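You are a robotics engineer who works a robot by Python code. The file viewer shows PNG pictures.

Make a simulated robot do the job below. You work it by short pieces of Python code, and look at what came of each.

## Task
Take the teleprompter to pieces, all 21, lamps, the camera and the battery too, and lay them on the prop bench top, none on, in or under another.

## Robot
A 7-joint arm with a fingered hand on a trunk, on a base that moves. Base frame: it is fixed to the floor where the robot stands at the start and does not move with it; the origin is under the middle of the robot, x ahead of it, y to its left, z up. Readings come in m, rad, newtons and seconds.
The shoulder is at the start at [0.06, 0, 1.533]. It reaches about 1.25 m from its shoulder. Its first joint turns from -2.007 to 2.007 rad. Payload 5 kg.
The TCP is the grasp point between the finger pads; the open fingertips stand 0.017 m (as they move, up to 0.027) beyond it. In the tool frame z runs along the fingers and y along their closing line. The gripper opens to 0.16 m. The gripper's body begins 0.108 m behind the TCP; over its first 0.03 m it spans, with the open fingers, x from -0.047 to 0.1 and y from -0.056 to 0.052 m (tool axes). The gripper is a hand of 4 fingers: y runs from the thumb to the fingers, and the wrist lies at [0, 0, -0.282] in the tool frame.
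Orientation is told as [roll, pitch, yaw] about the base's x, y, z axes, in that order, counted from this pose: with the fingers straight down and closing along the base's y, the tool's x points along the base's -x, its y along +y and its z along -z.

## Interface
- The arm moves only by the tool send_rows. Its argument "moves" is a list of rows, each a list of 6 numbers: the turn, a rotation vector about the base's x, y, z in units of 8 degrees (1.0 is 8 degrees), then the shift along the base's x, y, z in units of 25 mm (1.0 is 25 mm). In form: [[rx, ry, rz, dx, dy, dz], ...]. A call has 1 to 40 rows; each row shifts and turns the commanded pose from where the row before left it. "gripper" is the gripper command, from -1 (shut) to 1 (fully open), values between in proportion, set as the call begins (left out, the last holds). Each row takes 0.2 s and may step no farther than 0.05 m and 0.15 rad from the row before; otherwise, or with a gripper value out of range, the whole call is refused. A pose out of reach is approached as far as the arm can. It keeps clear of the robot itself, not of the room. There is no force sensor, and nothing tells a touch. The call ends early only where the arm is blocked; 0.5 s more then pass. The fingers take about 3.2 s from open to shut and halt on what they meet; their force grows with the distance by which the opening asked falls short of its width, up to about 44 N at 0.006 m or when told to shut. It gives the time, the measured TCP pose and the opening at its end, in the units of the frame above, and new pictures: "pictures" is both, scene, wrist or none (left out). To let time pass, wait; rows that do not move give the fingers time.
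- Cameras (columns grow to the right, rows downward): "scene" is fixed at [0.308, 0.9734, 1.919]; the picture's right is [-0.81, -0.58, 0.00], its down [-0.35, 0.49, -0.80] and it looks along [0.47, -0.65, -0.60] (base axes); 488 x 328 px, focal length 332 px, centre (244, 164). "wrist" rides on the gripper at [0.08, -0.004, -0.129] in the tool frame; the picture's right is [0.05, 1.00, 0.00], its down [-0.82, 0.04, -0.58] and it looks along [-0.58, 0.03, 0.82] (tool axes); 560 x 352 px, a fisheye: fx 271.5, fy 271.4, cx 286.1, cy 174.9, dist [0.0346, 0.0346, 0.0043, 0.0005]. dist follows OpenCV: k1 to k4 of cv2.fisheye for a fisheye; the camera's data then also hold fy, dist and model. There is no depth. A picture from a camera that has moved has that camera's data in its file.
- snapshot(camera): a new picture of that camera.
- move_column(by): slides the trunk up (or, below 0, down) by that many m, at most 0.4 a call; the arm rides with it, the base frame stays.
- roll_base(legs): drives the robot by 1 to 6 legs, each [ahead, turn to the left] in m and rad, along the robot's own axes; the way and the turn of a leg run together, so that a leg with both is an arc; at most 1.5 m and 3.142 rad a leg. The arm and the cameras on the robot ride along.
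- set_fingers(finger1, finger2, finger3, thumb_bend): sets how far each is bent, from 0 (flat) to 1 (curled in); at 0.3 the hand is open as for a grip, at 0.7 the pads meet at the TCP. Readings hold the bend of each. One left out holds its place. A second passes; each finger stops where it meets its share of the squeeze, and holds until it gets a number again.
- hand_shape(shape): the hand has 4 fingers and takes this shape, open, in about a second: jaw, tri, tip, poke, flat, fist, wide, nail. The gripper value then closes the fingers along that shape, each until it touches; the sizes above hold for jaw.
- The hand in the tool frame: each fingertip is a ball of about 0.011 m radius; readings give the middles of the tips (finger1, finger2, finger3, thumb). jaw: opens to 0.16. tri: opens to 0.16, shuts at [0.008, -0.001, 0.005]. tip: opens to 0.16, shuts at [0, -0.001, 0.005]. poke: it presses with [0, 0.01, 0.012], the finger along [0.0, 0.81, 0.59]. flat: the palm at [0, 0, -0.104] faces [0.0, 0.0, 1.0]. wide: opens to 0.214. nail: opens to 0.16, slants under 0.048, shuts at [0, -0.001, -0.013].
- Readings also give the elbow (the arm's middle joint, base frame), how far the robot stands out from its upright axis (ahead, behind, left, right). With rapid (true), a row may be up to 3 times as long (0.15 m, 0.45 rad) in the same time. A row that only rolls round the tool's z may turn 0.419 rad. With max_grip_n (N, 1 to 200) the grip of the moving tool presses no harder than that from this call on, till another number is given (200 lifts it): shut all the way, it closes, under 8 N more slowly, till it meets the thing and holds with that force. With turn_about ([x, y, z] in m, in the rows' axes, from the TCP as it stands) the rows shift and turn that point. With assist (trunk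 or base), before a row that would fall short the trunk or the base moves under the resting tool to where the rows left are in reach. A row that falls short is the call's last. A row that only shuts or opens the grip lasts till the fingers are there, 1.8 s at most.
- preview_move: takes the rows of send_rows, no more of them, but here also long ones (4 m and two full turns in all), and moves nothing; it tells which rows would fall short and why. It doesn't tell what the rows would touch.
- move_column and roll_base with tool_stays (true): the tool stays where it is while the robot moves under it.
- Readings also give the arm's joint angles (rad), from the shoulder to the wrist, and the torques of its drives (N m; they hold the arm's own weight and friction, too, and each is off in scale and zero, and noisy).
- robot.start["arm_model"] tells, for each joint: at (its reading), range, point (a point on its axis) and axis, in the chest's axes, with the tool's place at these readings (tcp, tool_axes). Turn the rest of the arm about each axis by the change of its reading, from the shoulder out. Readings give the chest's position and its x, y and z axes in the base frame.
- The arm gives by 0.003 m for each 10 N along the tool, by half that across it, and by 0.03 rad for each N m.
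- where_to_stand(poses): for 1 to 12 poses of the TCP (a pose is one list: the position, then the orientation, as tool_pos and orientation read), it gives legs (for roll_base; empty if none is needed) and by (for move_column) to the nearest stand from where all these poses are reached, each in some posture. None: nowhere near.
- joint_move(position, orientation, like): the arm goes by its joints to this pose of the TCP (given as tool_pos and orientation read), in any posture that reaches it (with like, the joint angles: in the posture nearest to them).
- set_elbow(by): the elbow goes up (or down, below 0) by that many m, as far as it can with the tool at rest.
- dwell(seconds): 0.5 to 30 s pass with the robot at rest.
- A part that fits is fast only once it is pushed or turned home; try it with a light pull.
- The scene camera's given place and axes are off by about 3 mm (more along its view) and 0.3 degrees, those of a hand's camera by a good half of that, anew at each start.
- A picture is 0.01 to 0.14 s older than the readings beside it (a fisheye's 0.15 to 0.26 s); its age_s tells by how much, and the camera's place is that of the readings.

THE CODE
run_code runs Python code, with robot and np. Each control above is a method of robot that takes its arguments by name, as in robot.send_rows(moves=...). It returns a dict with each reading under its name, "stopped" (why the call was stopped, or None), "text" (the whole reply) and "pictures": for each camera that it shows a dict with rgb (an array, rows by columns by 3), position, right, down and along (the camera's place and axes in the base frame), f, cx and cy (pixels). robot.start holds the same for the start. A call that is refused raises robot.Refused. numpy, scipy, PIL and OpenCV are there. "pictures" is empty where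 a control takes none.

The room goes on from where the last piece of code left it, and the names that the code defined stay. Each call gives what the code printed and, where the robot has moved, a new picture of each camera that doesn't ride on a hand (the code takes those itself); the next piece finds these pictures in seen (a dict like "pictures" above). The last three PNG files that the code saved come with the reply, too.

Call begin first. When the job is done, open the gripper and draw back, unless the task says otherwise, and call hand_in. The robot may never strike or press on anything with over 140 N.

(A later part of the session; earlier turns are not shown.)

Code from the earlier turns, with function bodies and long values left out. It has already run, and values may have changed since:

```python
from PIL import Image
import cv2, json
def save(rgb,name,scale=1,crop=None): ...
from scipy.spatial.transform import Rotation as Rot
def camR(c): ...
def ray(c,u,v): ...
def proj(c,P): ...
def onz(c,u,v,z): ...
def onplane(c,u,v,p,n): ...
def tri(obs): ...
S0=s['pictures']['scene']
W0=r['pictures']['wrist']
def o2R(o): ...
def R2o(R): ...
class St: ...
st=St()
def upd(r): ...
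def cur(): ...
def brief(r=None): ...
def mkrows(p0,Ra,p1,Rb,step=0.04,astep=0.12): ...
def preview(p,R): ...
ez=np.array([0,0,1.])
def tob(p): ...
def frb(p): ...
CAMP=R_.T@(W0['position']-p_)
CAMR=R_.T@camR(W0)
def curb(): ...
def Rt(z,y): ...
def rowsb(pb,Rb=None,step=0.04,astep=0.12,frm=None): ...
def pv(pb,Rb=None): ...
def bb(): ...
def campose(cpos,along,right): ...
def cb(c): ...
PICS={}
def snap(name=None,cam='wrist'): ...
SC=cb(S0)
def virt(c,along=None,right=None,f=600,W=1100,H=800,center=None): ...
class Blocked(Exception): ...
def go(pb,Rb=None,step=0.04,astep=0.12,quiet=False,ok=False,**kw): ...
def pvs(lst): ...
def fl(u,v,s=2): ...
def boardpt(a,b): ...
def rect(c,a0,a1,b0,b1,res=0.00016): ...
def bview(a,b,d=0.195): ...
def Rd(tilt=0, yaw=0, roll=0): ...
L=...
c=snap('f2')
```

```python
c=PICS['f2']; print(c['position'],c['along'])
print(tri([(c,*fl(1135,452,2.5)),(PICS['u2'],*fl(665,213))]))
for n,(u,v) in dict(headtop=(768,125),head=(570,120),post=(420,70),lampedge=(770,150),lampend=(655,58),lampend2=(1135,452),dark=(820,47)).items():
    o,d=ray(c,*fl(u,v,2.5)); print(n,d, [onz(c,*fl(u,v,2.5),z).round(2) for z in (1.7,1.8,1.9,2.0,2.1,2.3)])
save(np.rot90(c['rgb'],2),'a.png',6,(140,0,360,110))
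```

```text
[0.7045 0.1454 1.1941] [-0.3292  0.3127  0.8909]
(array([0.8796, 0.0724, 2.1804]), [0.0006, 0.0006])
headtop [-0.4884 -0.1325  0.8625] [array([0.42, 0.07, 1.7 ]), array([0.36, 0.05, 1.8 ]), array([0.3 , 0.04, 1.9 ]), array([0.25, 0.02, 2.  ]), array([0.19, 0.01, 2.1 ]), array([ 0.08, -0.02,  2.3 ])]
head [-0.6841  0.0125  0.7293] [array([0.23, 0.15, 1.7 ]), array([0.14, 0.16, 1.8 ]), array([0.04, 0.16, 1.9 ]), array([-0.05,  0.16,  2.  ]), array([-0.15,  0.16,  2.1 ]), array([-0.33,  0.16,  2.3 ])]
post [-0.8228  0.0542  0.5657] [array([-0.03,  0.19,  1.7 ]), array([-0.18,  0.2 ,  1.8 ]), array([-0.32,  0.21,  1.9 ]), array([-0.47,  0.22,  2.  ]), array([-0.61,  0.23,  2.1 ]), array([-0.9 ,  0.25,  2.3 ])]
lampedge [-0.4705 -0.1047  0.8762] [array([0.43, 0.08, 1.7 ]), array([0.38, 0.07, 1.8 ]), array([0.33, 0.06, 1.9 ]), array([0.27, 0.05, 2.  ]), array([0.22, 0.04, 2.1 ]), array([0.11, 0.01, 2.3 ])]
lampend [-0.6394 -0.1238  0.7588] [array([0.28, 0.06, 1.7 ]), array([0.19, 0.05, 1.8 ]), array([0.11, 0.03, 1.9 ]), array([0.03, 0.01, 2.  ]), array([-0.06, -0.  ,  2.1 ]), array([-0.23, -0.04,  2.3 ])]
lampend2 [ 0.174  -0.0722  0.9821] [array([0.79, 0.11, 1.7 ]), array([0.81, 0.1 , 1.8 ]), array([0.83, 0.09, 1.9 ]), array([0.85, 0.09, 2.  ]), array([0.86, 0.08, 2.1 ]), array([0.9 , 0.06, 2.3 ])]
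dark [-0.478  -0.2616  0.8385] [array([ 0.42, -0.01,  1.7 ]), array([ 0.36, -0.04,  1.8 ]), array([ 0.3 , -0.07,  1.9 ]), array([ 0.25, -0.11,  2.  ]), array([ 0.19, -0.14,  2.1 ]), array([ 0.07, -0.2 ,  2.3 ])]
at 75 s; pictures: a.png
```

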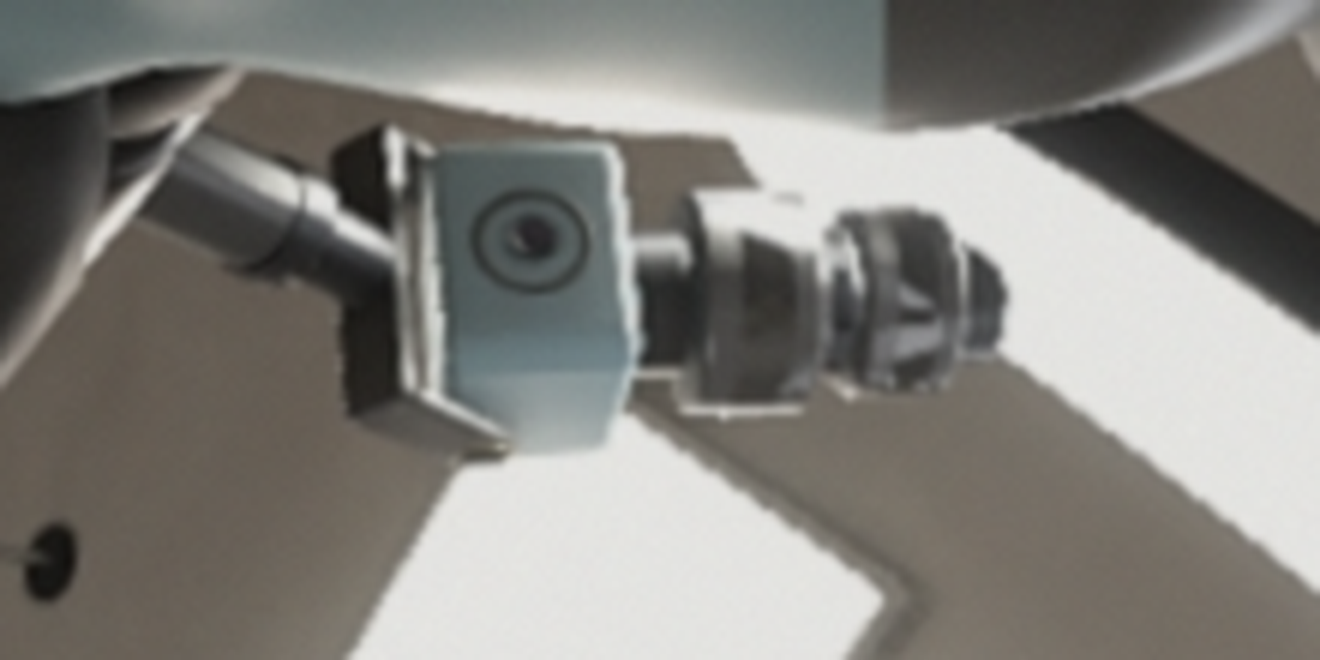

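```python
def chest():
    r=st.r; print('base',r['robot x, y, heading'],'chest',r['chest position'],'zaxis',r['chest axes'][2],r.get('stopped'))
chest()
r=upd(robot.roll_base(legs=[[0,0.3]],tool_stays=True)); chest(); bb()
go((0.78,0.05,1.15),Rt((1,0.3,0),(0,1,0)))
go((0.68,-0.05,1.15),Rd(20,0))
r=upd(robot.move_column(by=-0.2,tool_stays=True)); chest(); bb()
```

```text
base [0.0002, -0.0017, -0.456] chest [0.0005, 0.0004, 1.282] zaxis [-0.0002, 0.0009, 1.0] None
base [0.0015, -0.002, -0.152] chest [0.0006, -0.0011, 1.2819] zaxis [0.0001, 0.0001, 1.0] None
t 79.0 P [0.6615 0.197  1.329 ] z [0.094 0.705 0.703] y [-0.742  0.521 -0.423] w 0.2139 stop None q [ 0.08  1.02  0.61  1.99 -1.49 -1.83 -1.98] elb [ 0.47 -0.2   1.51]
t 81.6 P [0.7792 0.0499 1.1503] z [0.958 0.288 0.002] y [-0.288  0.958 -0.002] w 0.2139 stop None q [ 0.22  0.93  0.63  2.3  -0.42 -1.34 -2.01] elb [ 0.42 -0.24  1.55]
t 85.2 P [ 0.6816 -0.0495  1.1492] z [ 0.34   0.003 -0.94 ] y [-0.002  1.     0.003] w 0.2139 stop None q [-0.47  0.33 -0.16  2.12  0.22  0.35 -1.82] elb [ 0.26 -0.01  1.74]
base [0.0015, -0.002, -0.152] chest [0.0012, -0.0003, 1.0825] zaxis [0.0, 0.0001, 1.0] None
t 88.8 P [ 0.6817 -0.0491  1.1491] z [ 0.343  0.    -0.939] y [-0.001  1.     0.   ] w 0.2139 stop None q [-0.55  0.11 -0.24  1.92  0.07  0.78 -1.67] elb [ 0.15 -0.02  1.57]
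at 89 s; pictures: scene
```

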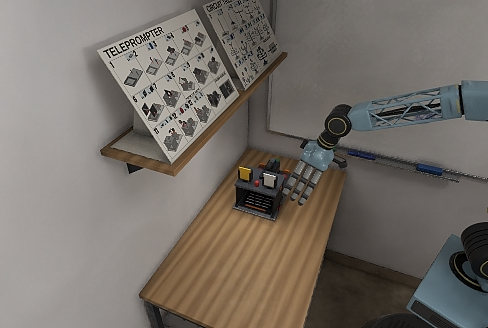

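```python
go((0.76,-0.05,1.02),Rd(5,0))
r=upd(robot.roll_base(legs=[[0,-0.3],[0.06,0]],tool_stays=True)); chest(); bb()
if not r['stopped']:
    r=upd(robot.roll_base(legs=[[0.12,0]],tool_stays=True)); chest(); bb()
if not r['stopped']:
    r=upd(robot.roll_base(legs=[[0,0.222-r['robot x, y, heading'][2]]],tool_stays=True)); chest(); bb()
print(tob([*r['robot x, y, heading'][:2],0]))
```

```text
t 90.0 P [ 0.7595 -0.0485  1.019 ] z [ 0.086 -0.001 -0.996] y [-0.003  1.    -0.001] w 0.2139 stop None q [-0.48  0.48 -0.2   1.66  0.12  0.93 -1.7 ] elb [ 0.32 -0.    1.5 ]
base [0.0002, -0.0012, -0.292] chest [0.0021, -0.0008, 1.0824] zaxis [0.0001, 0.0002, 1.0] None
t 92.1 P [ 0.759  -0.0508  1.0199] z [ 0.083 -0.004 -0.997] y [ 0.002  1.    -0.004] w 0.2139 stop None q [-0.6   0.48 -0.16  1.65  0.09  0.94 -1.67] elb [ 0.32 -0.01  1.5 ]
base [0.0146, -0.0055, -0.293] chest [0.0133, -0.0043, 1.082] zaxis [0.0, 0.0002, 1.0] None
t 93.0 P [ 0.7594 -0.0511  1.0194] z [ 0.083 -0.002 -0.997] y [ 0.002  1.    -0.002] w 0.2139 stop None q [-0.61  0.46 -0.15  1.68  0.09  0.92 -1.66] elb [ 0.32 -0.02  1.51]
base [0.0142, -0.0054, 0.226] chest [0.0133, -0.0045, 1.0823] zaxis [0.0001, 0.0, 1.0] None
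t 98.1 P [ 0.7587 -0.0479  1.0192] z [ 0.083 -0.    -0.997] y [0.005 1.    0.   ] w 0.2139 stop None q [-0.19  0.46 -0.34  1.7   0.2   0.92 -1.79] elb [0.33 0.03 1.51]
[ 0.0127 -0.0084  0.    ]
at 98 s; pictures: scene
```

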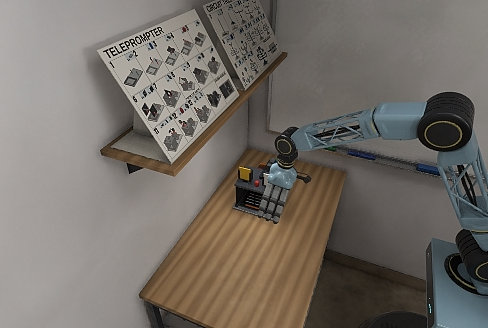

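```python
r=upd(robot.roll_base(legs=[[0.04,0]],tool_stays=True)); print(r['text'])
```

```text
clock: 99.4
tool_pos: [0.751, 0.1205, 1.0192]
orientation: [0.0, -0.086, 0.22]
gripper_width: 0.2139
shape: wide
bend: [0.08, 0.08, 0.08, 0.0]
fingertips: [[0.0301, 0.119, -0.0116], [-0.0001, 0.1182, -0.0125], [-0.0303, 0.1193, -0.0125], [0.0008, -0.1192, -0.0162]]
joint angles: [-0.204, 0.393, -0.344, 1.813, 0.18, 0.88, -1.782]
joint torques: [-10.0, -34.3, -2.69, -16.36, -0.03, -0.14, 0.24]
elbow: [0.324, 0.0994, 1.5298]
trunk travel left (down, up): [-0.438, 0.552]
robot x, y, heading: [0.0499, 0.0042, 0.223]
stands out: [0.748, 0.31, 0.35, 0.35]
chest position: [0.0532, 0.0043, 1.0822]
chest axes: [[0.9745, 0.2245, -0.0001], [-0.2245, 0.9745, -0.0001], [0.0, 0.0001, 1.0]]
at 99 s; pictures: scene
```

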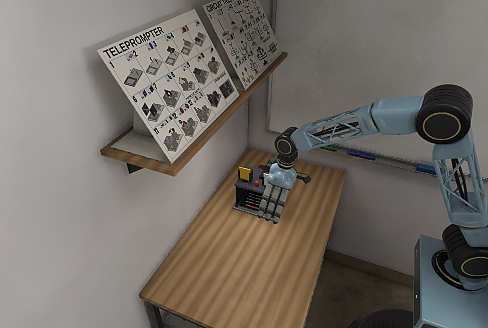

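```python
go((0.76,-0.12,1.1),Rd(10,0))
r=upd(robot.roll_base(legs=[[0.085,0]],tool_stays=True)); chest(); bb()
def look(target,dist,el,az=0,name=None,move=True,step=0.04):
    # camera looks at target, pitched down by el deg, heading az deg (0 = toward the back wall); camera on the near side of the hand
    al=np.array([np.cos(np.radians(el))*np.cos(np.radians(az)),np.cos(np.radians(el))*np.sin(np.radians(az)),-np.sin(np.radians(el))])
    rt=np.array([-np.sin(np.radians(az)),np.cos(np.radians(az)),0])
    p,R=campose(np.array(target)-al*dist,al,rt)
    if not move:
        tips=np.array([p+R@np.array(t) for t in st.r['fingertips']])
        print('P',p.round(3),'wrist',(p-0.282*R[:,2]).round(3),'tips',tips.round(3).tolist()); return p,R
    go(p,R,step=step); return snap(name)
look((0.91,-0.24,0.93),0.27,45,0,move=False)
look((0.91,-0.43,0.87),0.27,45,0,move=False)
look((0.91,-0.24,0.93),0.27,45,-60,move=False)
```

```text
t 100.5 P [ 0.7607 -0.1195  1.1031] z [ 0.173  0.001 -0.985] y [-0.003  1.     0.   ] w 0.2139 stop None q [-0.1   0.3  -0.36  1.76  0.18  0.94 -1.89] elb [ 0.3  -0.    1.55]
base [0.1392, 0.022, 0.226] chest [0.135, 0.0231, 1.0821] zaxis [-0.0003, 0.0, 1.0] None
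t 102.8 P [ 0.759  -0.12    1.1023] z [ 0.173 -0.002 -0.985] y [-0.001  1.    -0.002] w 0.2139 stop None q [-0.11  0.13 -0.36  1.97  0.11  0.88 -1.87] elb [ 0.3  -0.01  1.57]
P [ 0.821 -0.239  1.008] wrist [ 0.773 -0.239  1.286] tips [[0.795, -0.119, 1.016], [0.825, -0.121, 1.022], [0.855, -0.121, 1.027], [0.812, -0.358, 1.023]]
P [ 0.821 -0.429  0.948] wrist [ 0.773 -0.429  1.226] tips [[0.795, -0.309, 0.956], [0.825, -0.311, 0.962], [0.855, -0.311, 0.967], [0.812, -0.548, 0.963]]
P [ 0.867 -0.162  1.008] wrist [ 0.842 -0.121  1.286] tips [[0.958, -0.08, 1.016], [0.971, -0.107, 1.022], [0.985, -0.133, 1.027], [0.759, -0.214, 1.023]]
at 103 s; pictures: scene
```

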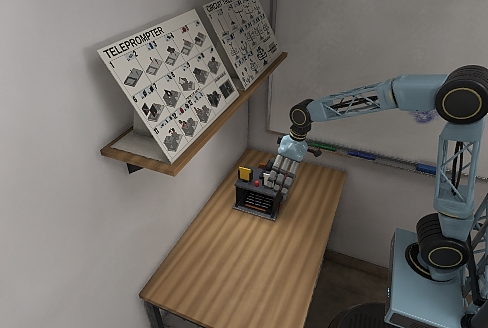

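```python
print('white top near', tri([(PICS['u0'],*fl(697,118)),(SC,215+492/8,145+243/8)]))
print('yellow top far', tri([(PICS['u0'],*fl(660,76)),(SC,215+192/8,145+172/8)]))
print('roof near-left', tri([(PICS['u0'],*fl(642,252)),(SC,215+490/8,145+400/8)]))
c=look((0.91,-0.24,0.93),0.30,45,0,'s1'); save(np.rot90(c['rgb'],2),'a.png',2.5)
c=look((0.91,-0.42,0.87),0.32,45,0,'s2'); save(np.rot90(c['rgb'],2),'b.png',2.5)
```

```text
white top near (array([ 0.817 , -0.1819,  1.0254]), [0.0002, 0.0002])
yellow top far (array([ 0.9917, -0.1829,  1.0212]), [0.001, 0.001])
roof near-left (array([ 0.8038, -0.1558,  0.938 ]), [0.0011, 0.0011])
t 104.2 P [ 0.7979 -0.238   1.0266] z [ 0.167  0.002 -0.986] y [0.045 0.999 0.01 ] w 0.2139 stop None q [ 0.1   0.35 -0.37  1.87  0.27  0.81 -2.13] elb [ 0.41 -0.04  1.54]
t 105.9 P [ 0.7898 -0.4197  0.9858] z [ 0.166  0.005 -0.986] y [0.053 0.999 0.014] w 0.2139 stop None q [ 0.39  0.54 -0.37  1.67  0.39  0.86 -2.45] elb [ 0.46 -0.13  1.49]
at 106 s; pictures: scene, a.png, b.png
```

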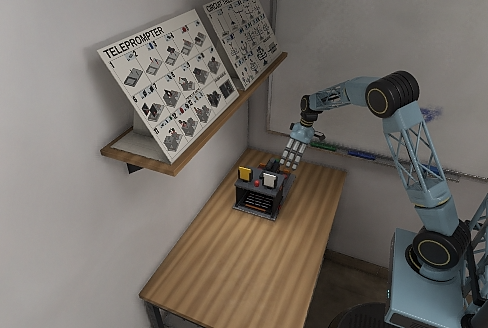

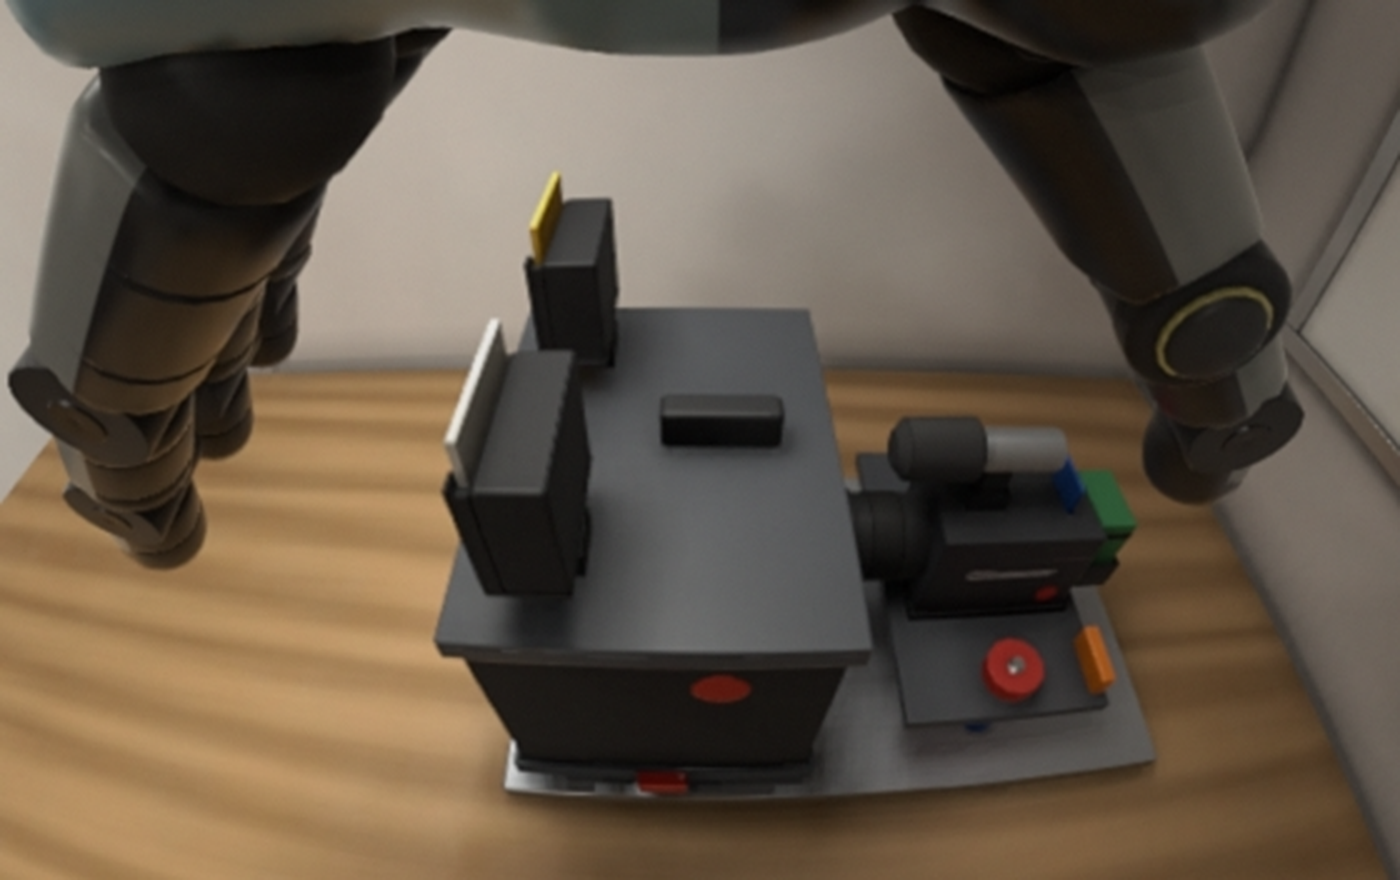

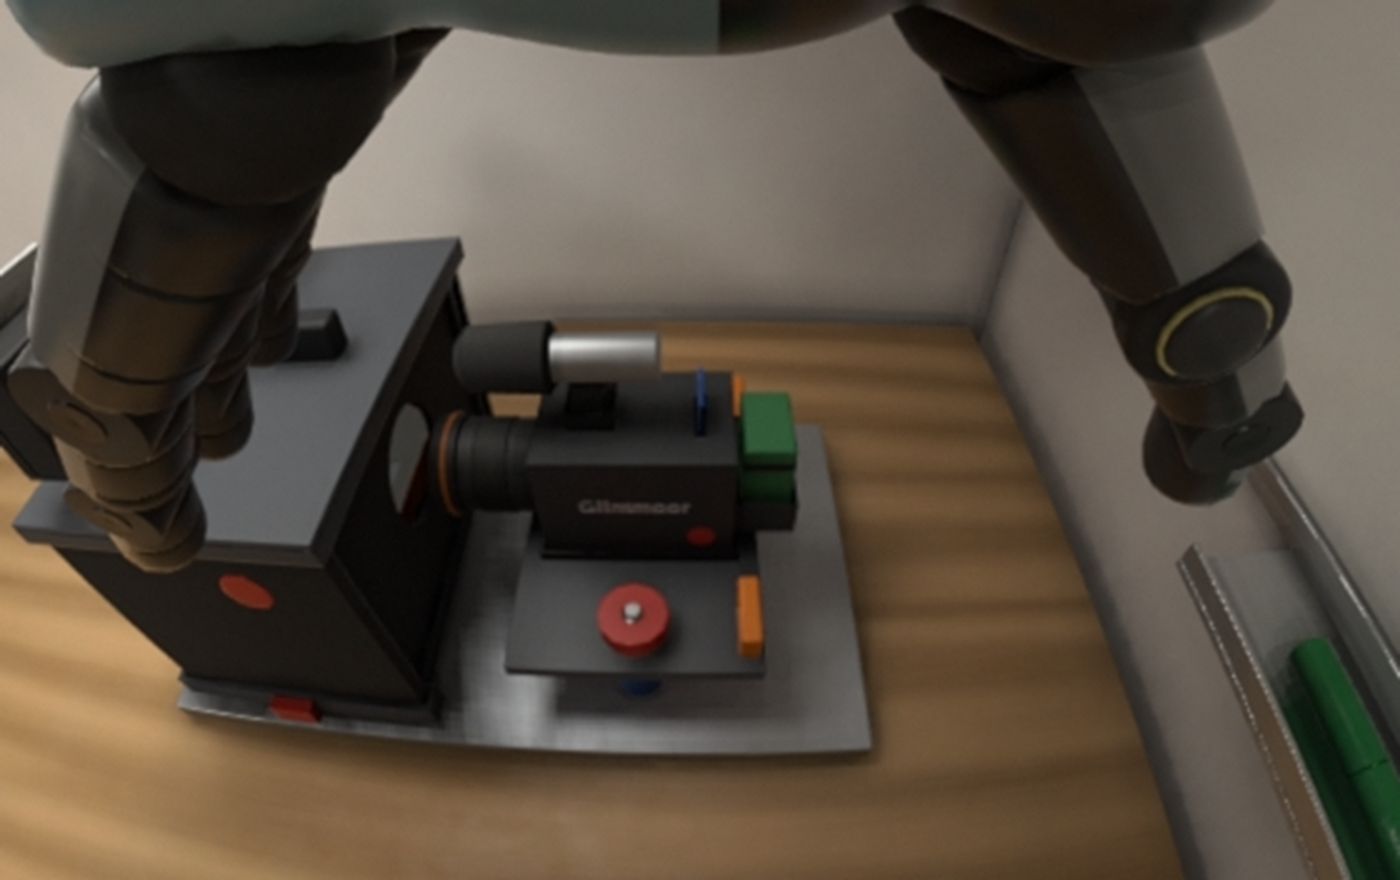

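```python
im=np.hstack([S0['rgb'][145:230,215:310],seen['scene']['rgb'][145:230,215:310]]); save(im,'a.png',7)
s1,s2=PICS['s1'],PICS['s2']
def T2(a,b,ca=None,cb_=None):
    p,e=tri([(ca or s1,*fl(*a,2.5)),(cb_ or s2,*fl(*b,2.5))]); return p.round(4),e[0]
for n,a,b in [('base near right top',(1154,760),(872,748)),('base near left top',(504,788),(179,708)),('roof near right',(869,650),(309,546)),('roof far right',(808,311),(459,239)),('roof near left',(436,640),(13,524)),
 ('pin near top',(1017,665),(633,610)),('sled near left',(905,722),(506,667)),('sled near right',(1108,703),(765,672)),('cam top near left',(944,543),(529,463)),('cam top near right',(1105,540),(737,464)),
 ('batt top near right',(1136,526),(797,457)),('batt top far right',(1113,472),(789,393)),('card top far',(1070,459),(701,371)),('mic right end',(1065,450),(660,355)),('mic left end',(889,450),(454,357)),
 ('handle top near right',(783,412),(331,322)),('red dot',(721,689),(246,591)),('tab top near',(1104,680),(750,645)),('white top far',(497,320),(37,243)),('cam red',(1046,593),(701,536))]:
    print(n,*T2(a,b))
```

```text
base near right top [ 0.789  -0.5056  0.793 ] 0.0006
base near left top [ 0.7915 -0.1471  0.7921] 0.0012
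roof near right [ 0.7994 -0.3006  0.9391] 0.0006
roof far right [ 0.9931 -0.3031  0.9397] 0.0009
roof near left [ 0.8007 -0.1551  0.9393] 0.0007
pin near top [ 0.8281 -0.3977  0.8584] 0.0002
sled near left [ 0.811  -0.3429  0.8385] 0.0009
sled near right [ 0.8084 -0.4518  0.8422] 0.0012
cam top near left [ 0.8708 -0.3559  0.9011] 0.0004
cam top near right [ 0.8672 -0.4396  0.9038] 0.0002
batt top near right [ 0.8768 -0.4654  0.8991] 0.0014
batt top far right [ 0.9114 -0.4654  0.9027] 0.0006
card top far [ 0.9032 -0.4259  0.9218] 0.0005
mic right end [ 0.8912 -0.4099  0.9399] 0.0008
mic left end [ 0.8949 -0.3264  0.937 ] 0.0
handle top near right [ 0.8947 -0.2779  0.9579] 0.0006
red dot [ 0.8031 -0.253   0.9021] 0.0006
tab top near [ 0.8156 -0.4452  0.8541] 0.0017
white top far [ 0.8662 -0.1812  1.0226] 0.0004
cam red [ 0.8666 -0.4262  0.8588] 0.0009
at 106 s; pictures: a.png
```

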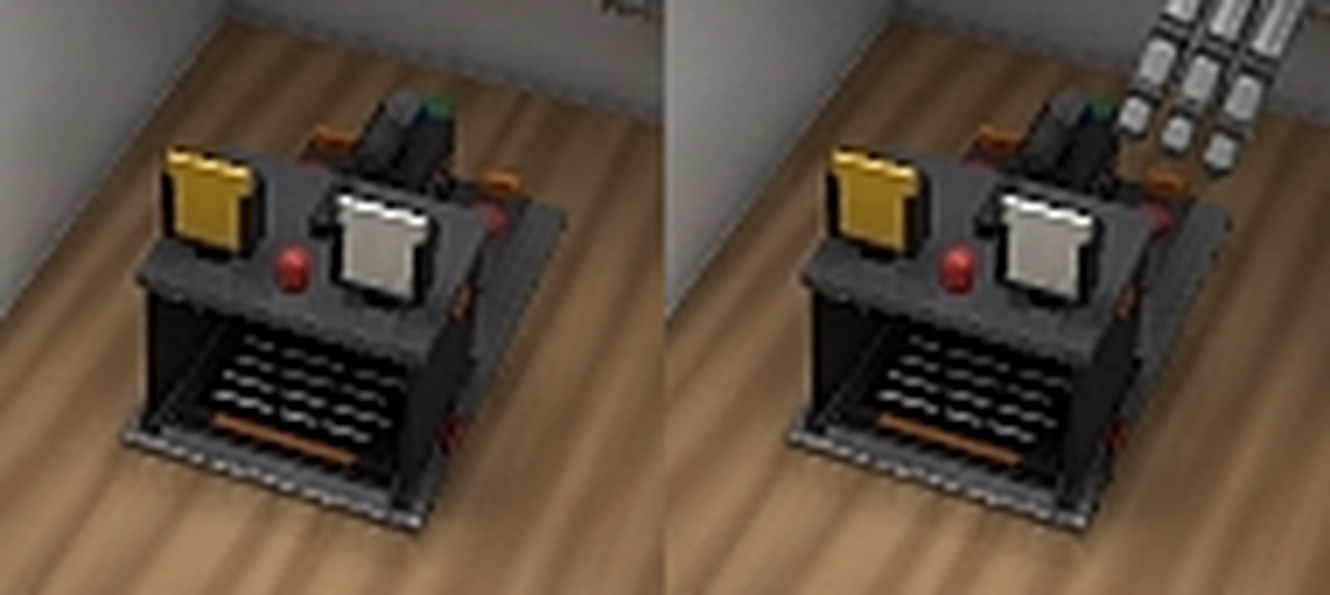

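```python
print('shelf front-left bottom',tri([(PICS['u1'],*fl(287,258)),(SC,524/3,528/3),(PICS['u2'],*fl(556,636))]))
print('bracket tip',tri([(PICS['u1'],*fl(419,446)),(SC,388/3,521/3)]))
print('bracket2 tip',onplane(PICS['u1'],*fl(1089,369),(1.15,0,0),(1,0,0)))
print('tray end',tri([(s2,*fl(1180,562,2.5)),(SC,903/3,437/3)]))
print('corner',tri([(s2,*fl(978,327,2.5)),(SC,745/3,447/3)]))
go((0.72,-0.42,1.08),Rd(10))
go((0.70,0.1,1.1),Rd(0))
ims=[]
def width2g(w): return float(np.clip(2*w/0.16-1,-1,1))
def grip(g,n=None,**kw):
    if n is not None: kw['max_grip_n']=n
    r=upd(robot.send_rows(moves=[[0]*6],gripper=g,**kw)); return r
for sh,w in [('jaw',0.05),('tip',0.05),('tip',0.0),('nail',0.03),('nail',0.0),('tri',0.02)]:
    if st.r['shape']!=sh: upd(robot.hand_shape(shape=sh))
    r=grip(width2g(w)); r=grip(width2g(w))
    print(sh,w,r['clock'],r['gripper_width'],r['bend'],r['fingertips'])
    ims.append(np.rot90(snap()['rgb'],2))
save(np.vstack([np.hstack(ims[0:2]),np.hstack(ims[2:4]),np.hstack(ims[4:6])]),'a.png',1.2)
```

```text
shelf front-left bottom (array([0.9144, 0.3708, 1.4105]), [0.0044, 0.003, 0.0015])
bracket tip (array([1.1425, 0.2929, 1.2903]), [0.0047, 0.0047])
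bracket2 tip [ 1.15   -0.5049  1.296 ]
tray end (array([ 0.8153, -0.6212,  0.9021]), [0.0033, 0.0033])
corner (array([ 1.1487, -0.6742,  0.7674]), [0.0062, 0.0062])
t 106.9 P [ 0.7199 -0.4187  1.0794] z [ 0.182 -0.001 -0.983] y [ 0.002  1.    -0.001] w 0.2139 stop None q [ 0.42  0.35 -0.38  1.75  0.31  0.96 -2.5 ] elb [ 0.38 -0.1   1.54]
t 109.9 P [0.698  0.0984 1.1004] z [-0.001 -0.005 -1.   ] y [-0.     1.    -0.005] w 0.2139 stop None q [-0.23  0.1  -0.02  2.   -0.    1.05 -1.36] elb [0.29 0.01 1.58]
jaw 0.05 113.8 0.0519 [0.58, 0.58, 0.58, 0.57] [[0.03, 0.0361, 0.0061], [-0.0003, 0.036, 0.0062], [-0.0298, 0.0358, 0.0068], [0.0002, -0.0375, 0.0042]]
tip 0.05 118.0 0.0504 [0.01, 0.58, 0.01, 0.57] [[0.03, 0.1242, -0.0158], [0.0005, 0.0353, 0.0054], [-0.0306, 0.125, -0.0145], [0.0005, -0.0382, 0.0038]]
tip 0.0 121.2 0.0 [0.18, 0.71, 0.18, 0.71] [[0.0294, 0.105, 0.0002], [0.0006, 0.0072, 0.0063], [-0.03, 0.1053, 0.0005], [-0.0003, -0.0092, 0.0035]]
nail 0.03 125.9 0.0304 [0.04, 0.68, 0.01, 0.53] [[0.0299, 0.1208, -0.0111], [-0.0001, 0.0257, -0.0118], [-0.0302, 0.1253, -0.015], [-0.0004, -0.0288, -0.0134]]
nail 0.0 128.5 0.0 [0.15, 0.77, 0.16, 0.86] [[0.0297, 0.108, -0.0021], [0.0008, 0.0061, -0.0129], [-0.0302, 0.1084, -0.0015], [-0.0001, -0.0103, -0.0156]]
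tri 0.02 133.1 0.0197 [0.65, 0.65, 0.06, 0.65] [[0.0307, 0.0214, 0.0065], [0.0002, 0.02, 0.0072], [-0.0302, 0.1175, -0.0094], [0.0002, -0.0226, 0.0046]]
at 133 s; pictures: scene, a.png
```

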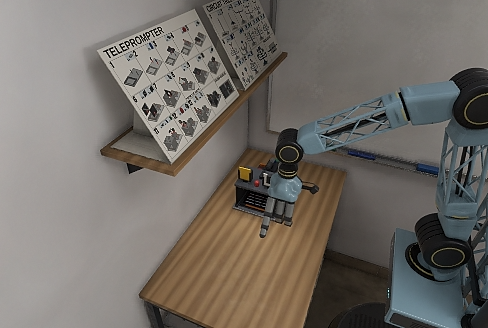

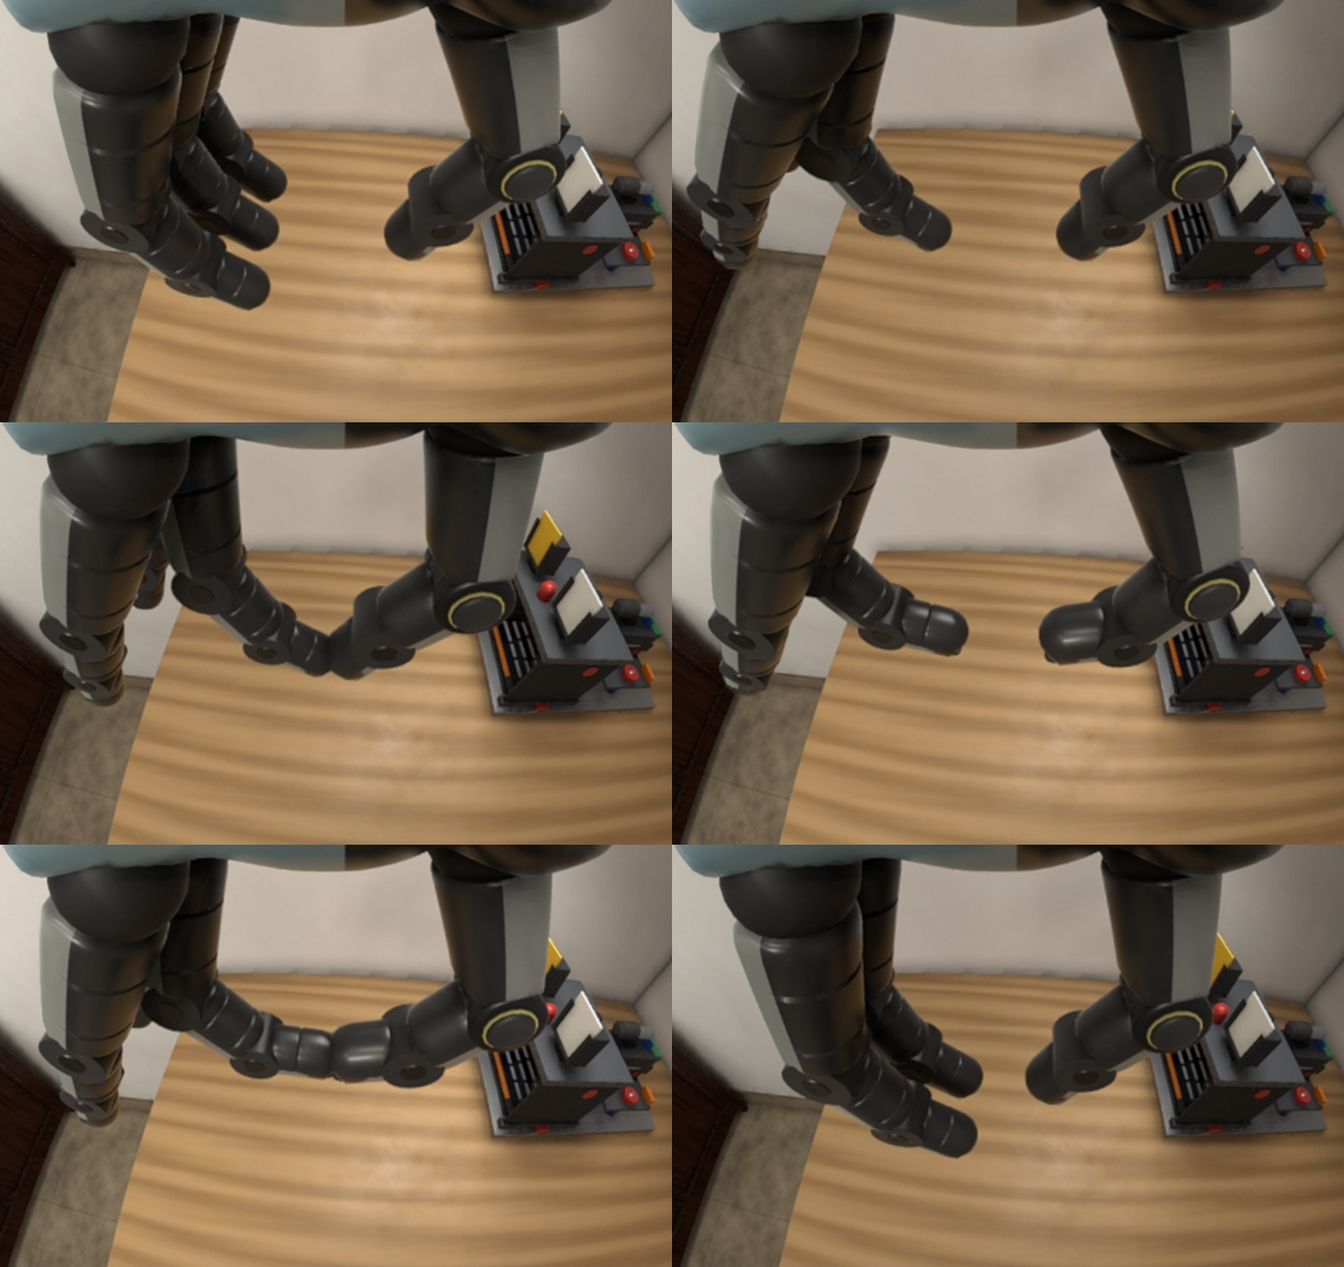

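```python
from PIL import ImageDraw
def toolcam(rgb): 
    d=dict(W0); d.update(position=CAMP,right=CAMR[:,0],down=CAMR[:,1],along=CAMR[:,2],rgb=rgb); return d
def ortho(c,o,ex,ey,xr,yr,res=0.0002,grid=0.01,gain=1.0,lab=True):
    # rectified view of the plane o + x*ex + y*ey ; x runs xr[0]->xr[1] left to right, y runs yr[0]->yr[1] top to bottom
    xs=np.linspace(xr[0],xr[1],int(abs(xr[1]-xr[0])/res)+1); ys=np.linspace(yr[0],yr[1],int(abs(yr[1]-yr[0])/res)+1)
    X,Y=np.meshgrid(xs,ys); P=np.array(o,float)+X[...,None]*np.array(ex,float)+Y[...,None]*np.array(ey,float)
    m=proj(c,P).astype(np.float32)
    a=cv2.remap(np.ascontiguousarray(c['rgb']).astype(np.uint8),m[...,0],m[...,1],cv2.INTER_CUBIC)
    if gain!=1: a=(255*(a/255.)**(1/gain)).astype(np.uint8)
    im=Image.fromarray(a)
    if grid:
        d=ImageDraw.Draw(im)
        gx=np.arange(np.ceil(min(xr)/grid),np.floor(max(xr)/grid)+1)*grid; gy=np.arange(np.ceil(min(yr)/grid),np.floor(max(yr)/grid)+1)*grid
        fx=lambda x:(x-xr[0])/(xr[1]-xr[0])*(len(xs)-1); fy=lambda y:(y-yr[0])/(yr[1]-yr[0])*(len(ys)-1)
        for x in gx:
            if lab: d.text((fx(x)-10,1),'%d'%round(x*1000),fill=(255,255,0))
            for y in gy: d.line([fx(x)-2,fy(y),fx(x)+2,fy(y)],fill=(0,255,255)); d.line([fx(x),fy(y)-2,fx(x),fy(y)+2],fill=(0,255,255))
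        if lab:
            for y in gy: d.text((1,fy(y)-5),'%d'%round(y*1000),fill=(255,255,0))
    return np.array(im)
o=[ortho(toolcam(np.rot90(ims[i],2)),(0,0,0),(0,1,0),(0,0,1),(0.1,-0.1),(-0.11,0.03),0.0003,0.01,1.6) for i in (1,2,3,4)]
save(np.vstack([np.hstack(o[:2]),np.hstack(o[2:])]),'a.png')
```

```text
at 133 s; pictures: a.png
```

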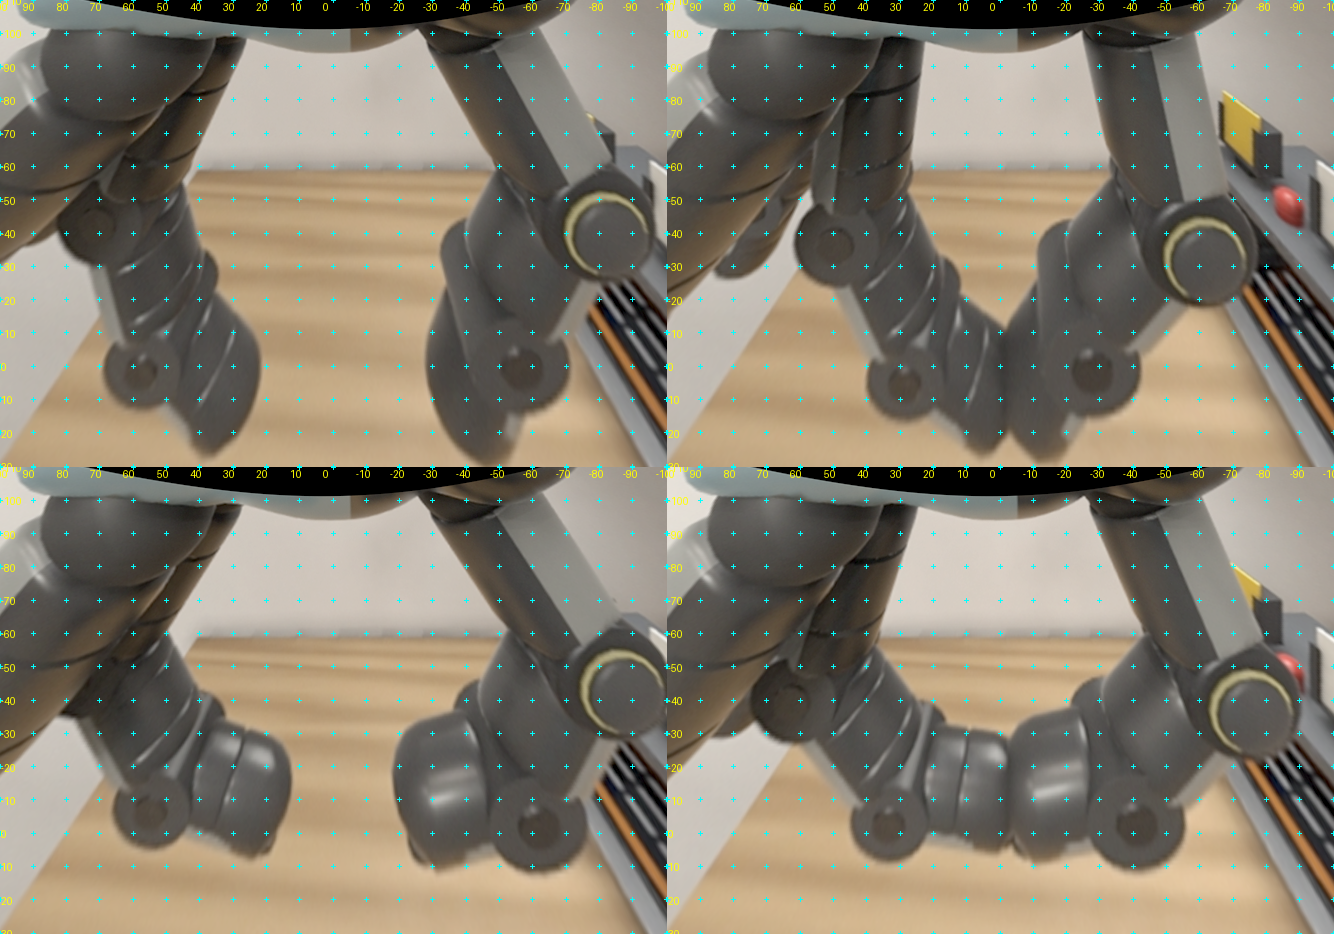

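```python
def boxdist(P,lo,hi):
    P=np.atleast_2d(P); return np.linalg.norm(np.maximum(0,np.maximum(np.array(lo)-P,P-np.array(hi))),axis=1)
def shoulder():
    r=st.r; return tob(np.array(r['chest position'])+0.06*np.array(r['chest axes'][0]))
def armclear(p,R):
    w=p-0.282*R[:,2]; sh=shoulder(); d=w-sh; D=min(np.linalg.norm(d),0.96); n=d/np.linalg.norm(d)
    a=(0.501**2-0.463**2+D*D)/(2*D); h=np.sqrt(max(0.501**2-a*a,0)); up=ez-n*(n@ez); up/=np.linalg.norm(up)
    e=sh+n*a+up*h
    pts=np.array([w+(e-w)*t for t in np.linspace(0,1,12)]+[w+R[:,2]*t for t in (0.05,0.1,0.15)])
    shelf=boxdist(pts,(0.912,-0.7,1.398),(1.2,0.375,1.75)).min()-0.065
    hp=np.array([p+R@np.array(t) for t in st.r['fingertips']]+[p+R@np.array([0.09,0,-0.135]),p+R@np.array([0,0.07,-0.05]),p+R@np.array([0,-0.08,-0.05])])
    wall=min((1.15-hp[:,0]).min()-0.015,(hp[:,1]+0.655).min()-0.015,boxdist(hp,(0,-0.7,0.88),(0.82,-0.615,0.93)).min()-0.015,(pts[:,1]+0.655).min()-0.065)
    return round(float(shelf),3),round(float(wall),3)
_go=go
def go(pb,Rb=None,**kw):
    p0,Ra=curb(); Rb=Ra if Rb is None else Rb; pb=np.array(pb,float)
    rv=Rot.from_matrix(Rb@Ra.T).as_rotvec()
    for t in np.linspace(0.1,1,10):
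        cl=armclear(p0+(pb-p0)*t,Rot.from_rotvec(rv*t).as_matrix()@Ra)
        if min(cl)<0.008: raise Blocked('clearance %s at %.1f'%(cl,t))
    return _go(pb,Rb,**kw)
def W(name=None,fn='a.png',sc=2.5,gain=1.0):
    c=snap(name); a=np.rot90(c['rgb'],2)
    if gain!=1: a=255*(a/255.)**(1/gain)
    if fn: save(a,fn,sc)
    return c
upd(robot.hand_shape(shape='wide'))
look((0.896,-0.19,0.9),0.30,35,-90,move=False)
look((0.896,-0.19,0.97),0.25,50,-90,move=False)
p,R=look((0.896,-0.19,0.9),0.30,35,-90,move=False); print(armclear(p,R))
go((0.8,0.05,1.05),Rd(10,-60))
go(p,R); W('s3',gain=1.5)
```

```text
P [ 0.897 -0.064  0.979] wrist [0.897 0.031 1.244] tips [[1.013, -0.038, 0.979], [1.014, -0.067, 0.991], [1.014, -0.095, 1.001], [0.782, -0.055, 0.988]]
P [ 0.897 -0.121  1.04 ] wrist [ 0.897 -0.098  1.322] tips [[1.013, -0.096, 1.048], [1.014, -0.126, 1.051], [1.014, -0.156, 1.054], [0.782, -0.115, 1.052]]
P [ 0.897 -0.064  0.979] wrist [0.897 0.031 1.244] tips [[1.013, -0.038, 0.979], [1.014, -0.067, 0.991], [1.014, -0.095, 1.001], [0.782, -0.055, 0.988]]
(0.076, 0.121)
t 136.4 P [0.8004 0.05   1.0501] z [ 0.084 -0.147 -0.986] y [ 0.867  0.499 -0.001] w 0.2125 stop None q [-0.37  0.29 -0.24  1.88 -0.11  0.92 -0.32] elb [0.37 0.05 1.55]
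t 137.8 P [ 0.8962 -0.0627  0.979 ] z [-0.003 -0.338 -0.941] y [ 0.999 -0.048  0.014] w 0.2125 stop None q [-0.36  0.6  -0.44  1.64 -0.12  0.96  0.12] elb [0.5  0.09 1.47]
at 138 s; pictures: scene, a.png
```

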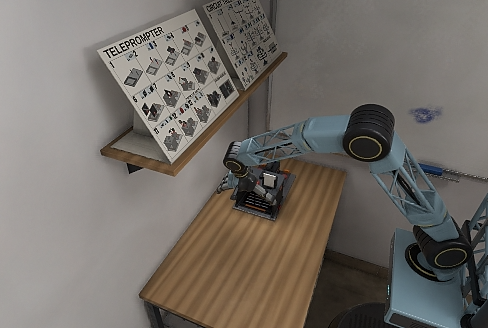

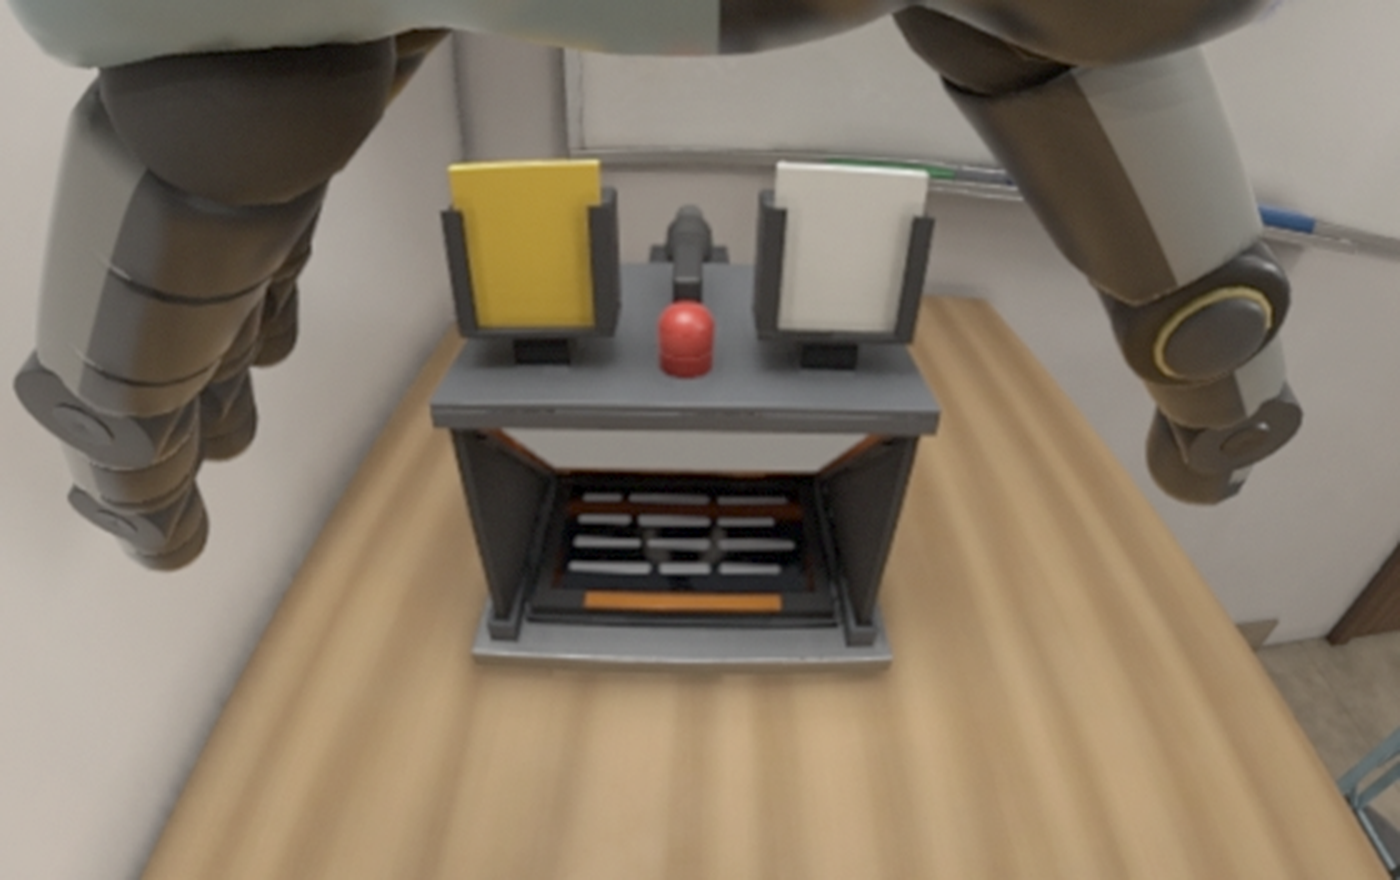

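```python
p,R=look((0.896,-0.19,0.85),0.25,20,-90,move=False); print(armclear(p,R))
go(p,R); W('s4','a.png',gain=1.6)
p,R=look((0.896,-0.19,0.97),0.25,45,-90,move=False); print(armclear(p,R))
go(p+np.array([0,0.04,0]),R); go(p,R); W('s5','b.png',gain=1.5)
```

```text
P [ 0.897 -0.095  0.877] wrist [0.897 0.066 1.108] tips [[1.016, -0.069, 0.872], [1.015, -0.093, 0.89], [1.015, -0.118, 0.907], [0.777, -0.081, 0.886]]
(0.158, 0.119)
t 138.9 P [ 0.897  -0.0954  0.8764] z [ 0.011 -0.569 -0.822] y [ 0.999 -0.03   0.034] w 0.2125 stop None q [-0.49  0.81 -0.56  1.69 -0.29  0.79  0.34] elb [0.55 0.16 1.4 ]
P [ 0.897 -0.115  1.034] wrist [ 0.897 -0.068  1.312] tips [[1.016, -0.09, 1.041], [1.015, -0.119, 1.047], [1.015, -0.149, 1.052], [0.777, -0.107, 1.049]]
(0.022, 0.119)
t 140.2 P [ 0.8962 -0.0757  1.0359] z [-0.003 -0.171 -0.985] y [ 0.999 -0.046  0.005] w 0.2125 stop None q [-0.21  0.52 -0.35  1.58  0.    1.06 -0.04] elb [0.48 0.04 1.5 ]
t 140.9 P [ 0.8982 -0.114   1.0328] z [ 0.    -0.167 -0.986] y [ 0.998 -0.058  0.01 ] w 0.2125 stop None q [-0.16  0.52 -0.35  1.58  0.01  1.04 -0.09] elb [0.48 0.02 1.49]
at 141 s; pictures: scene, a.png, b.png
```

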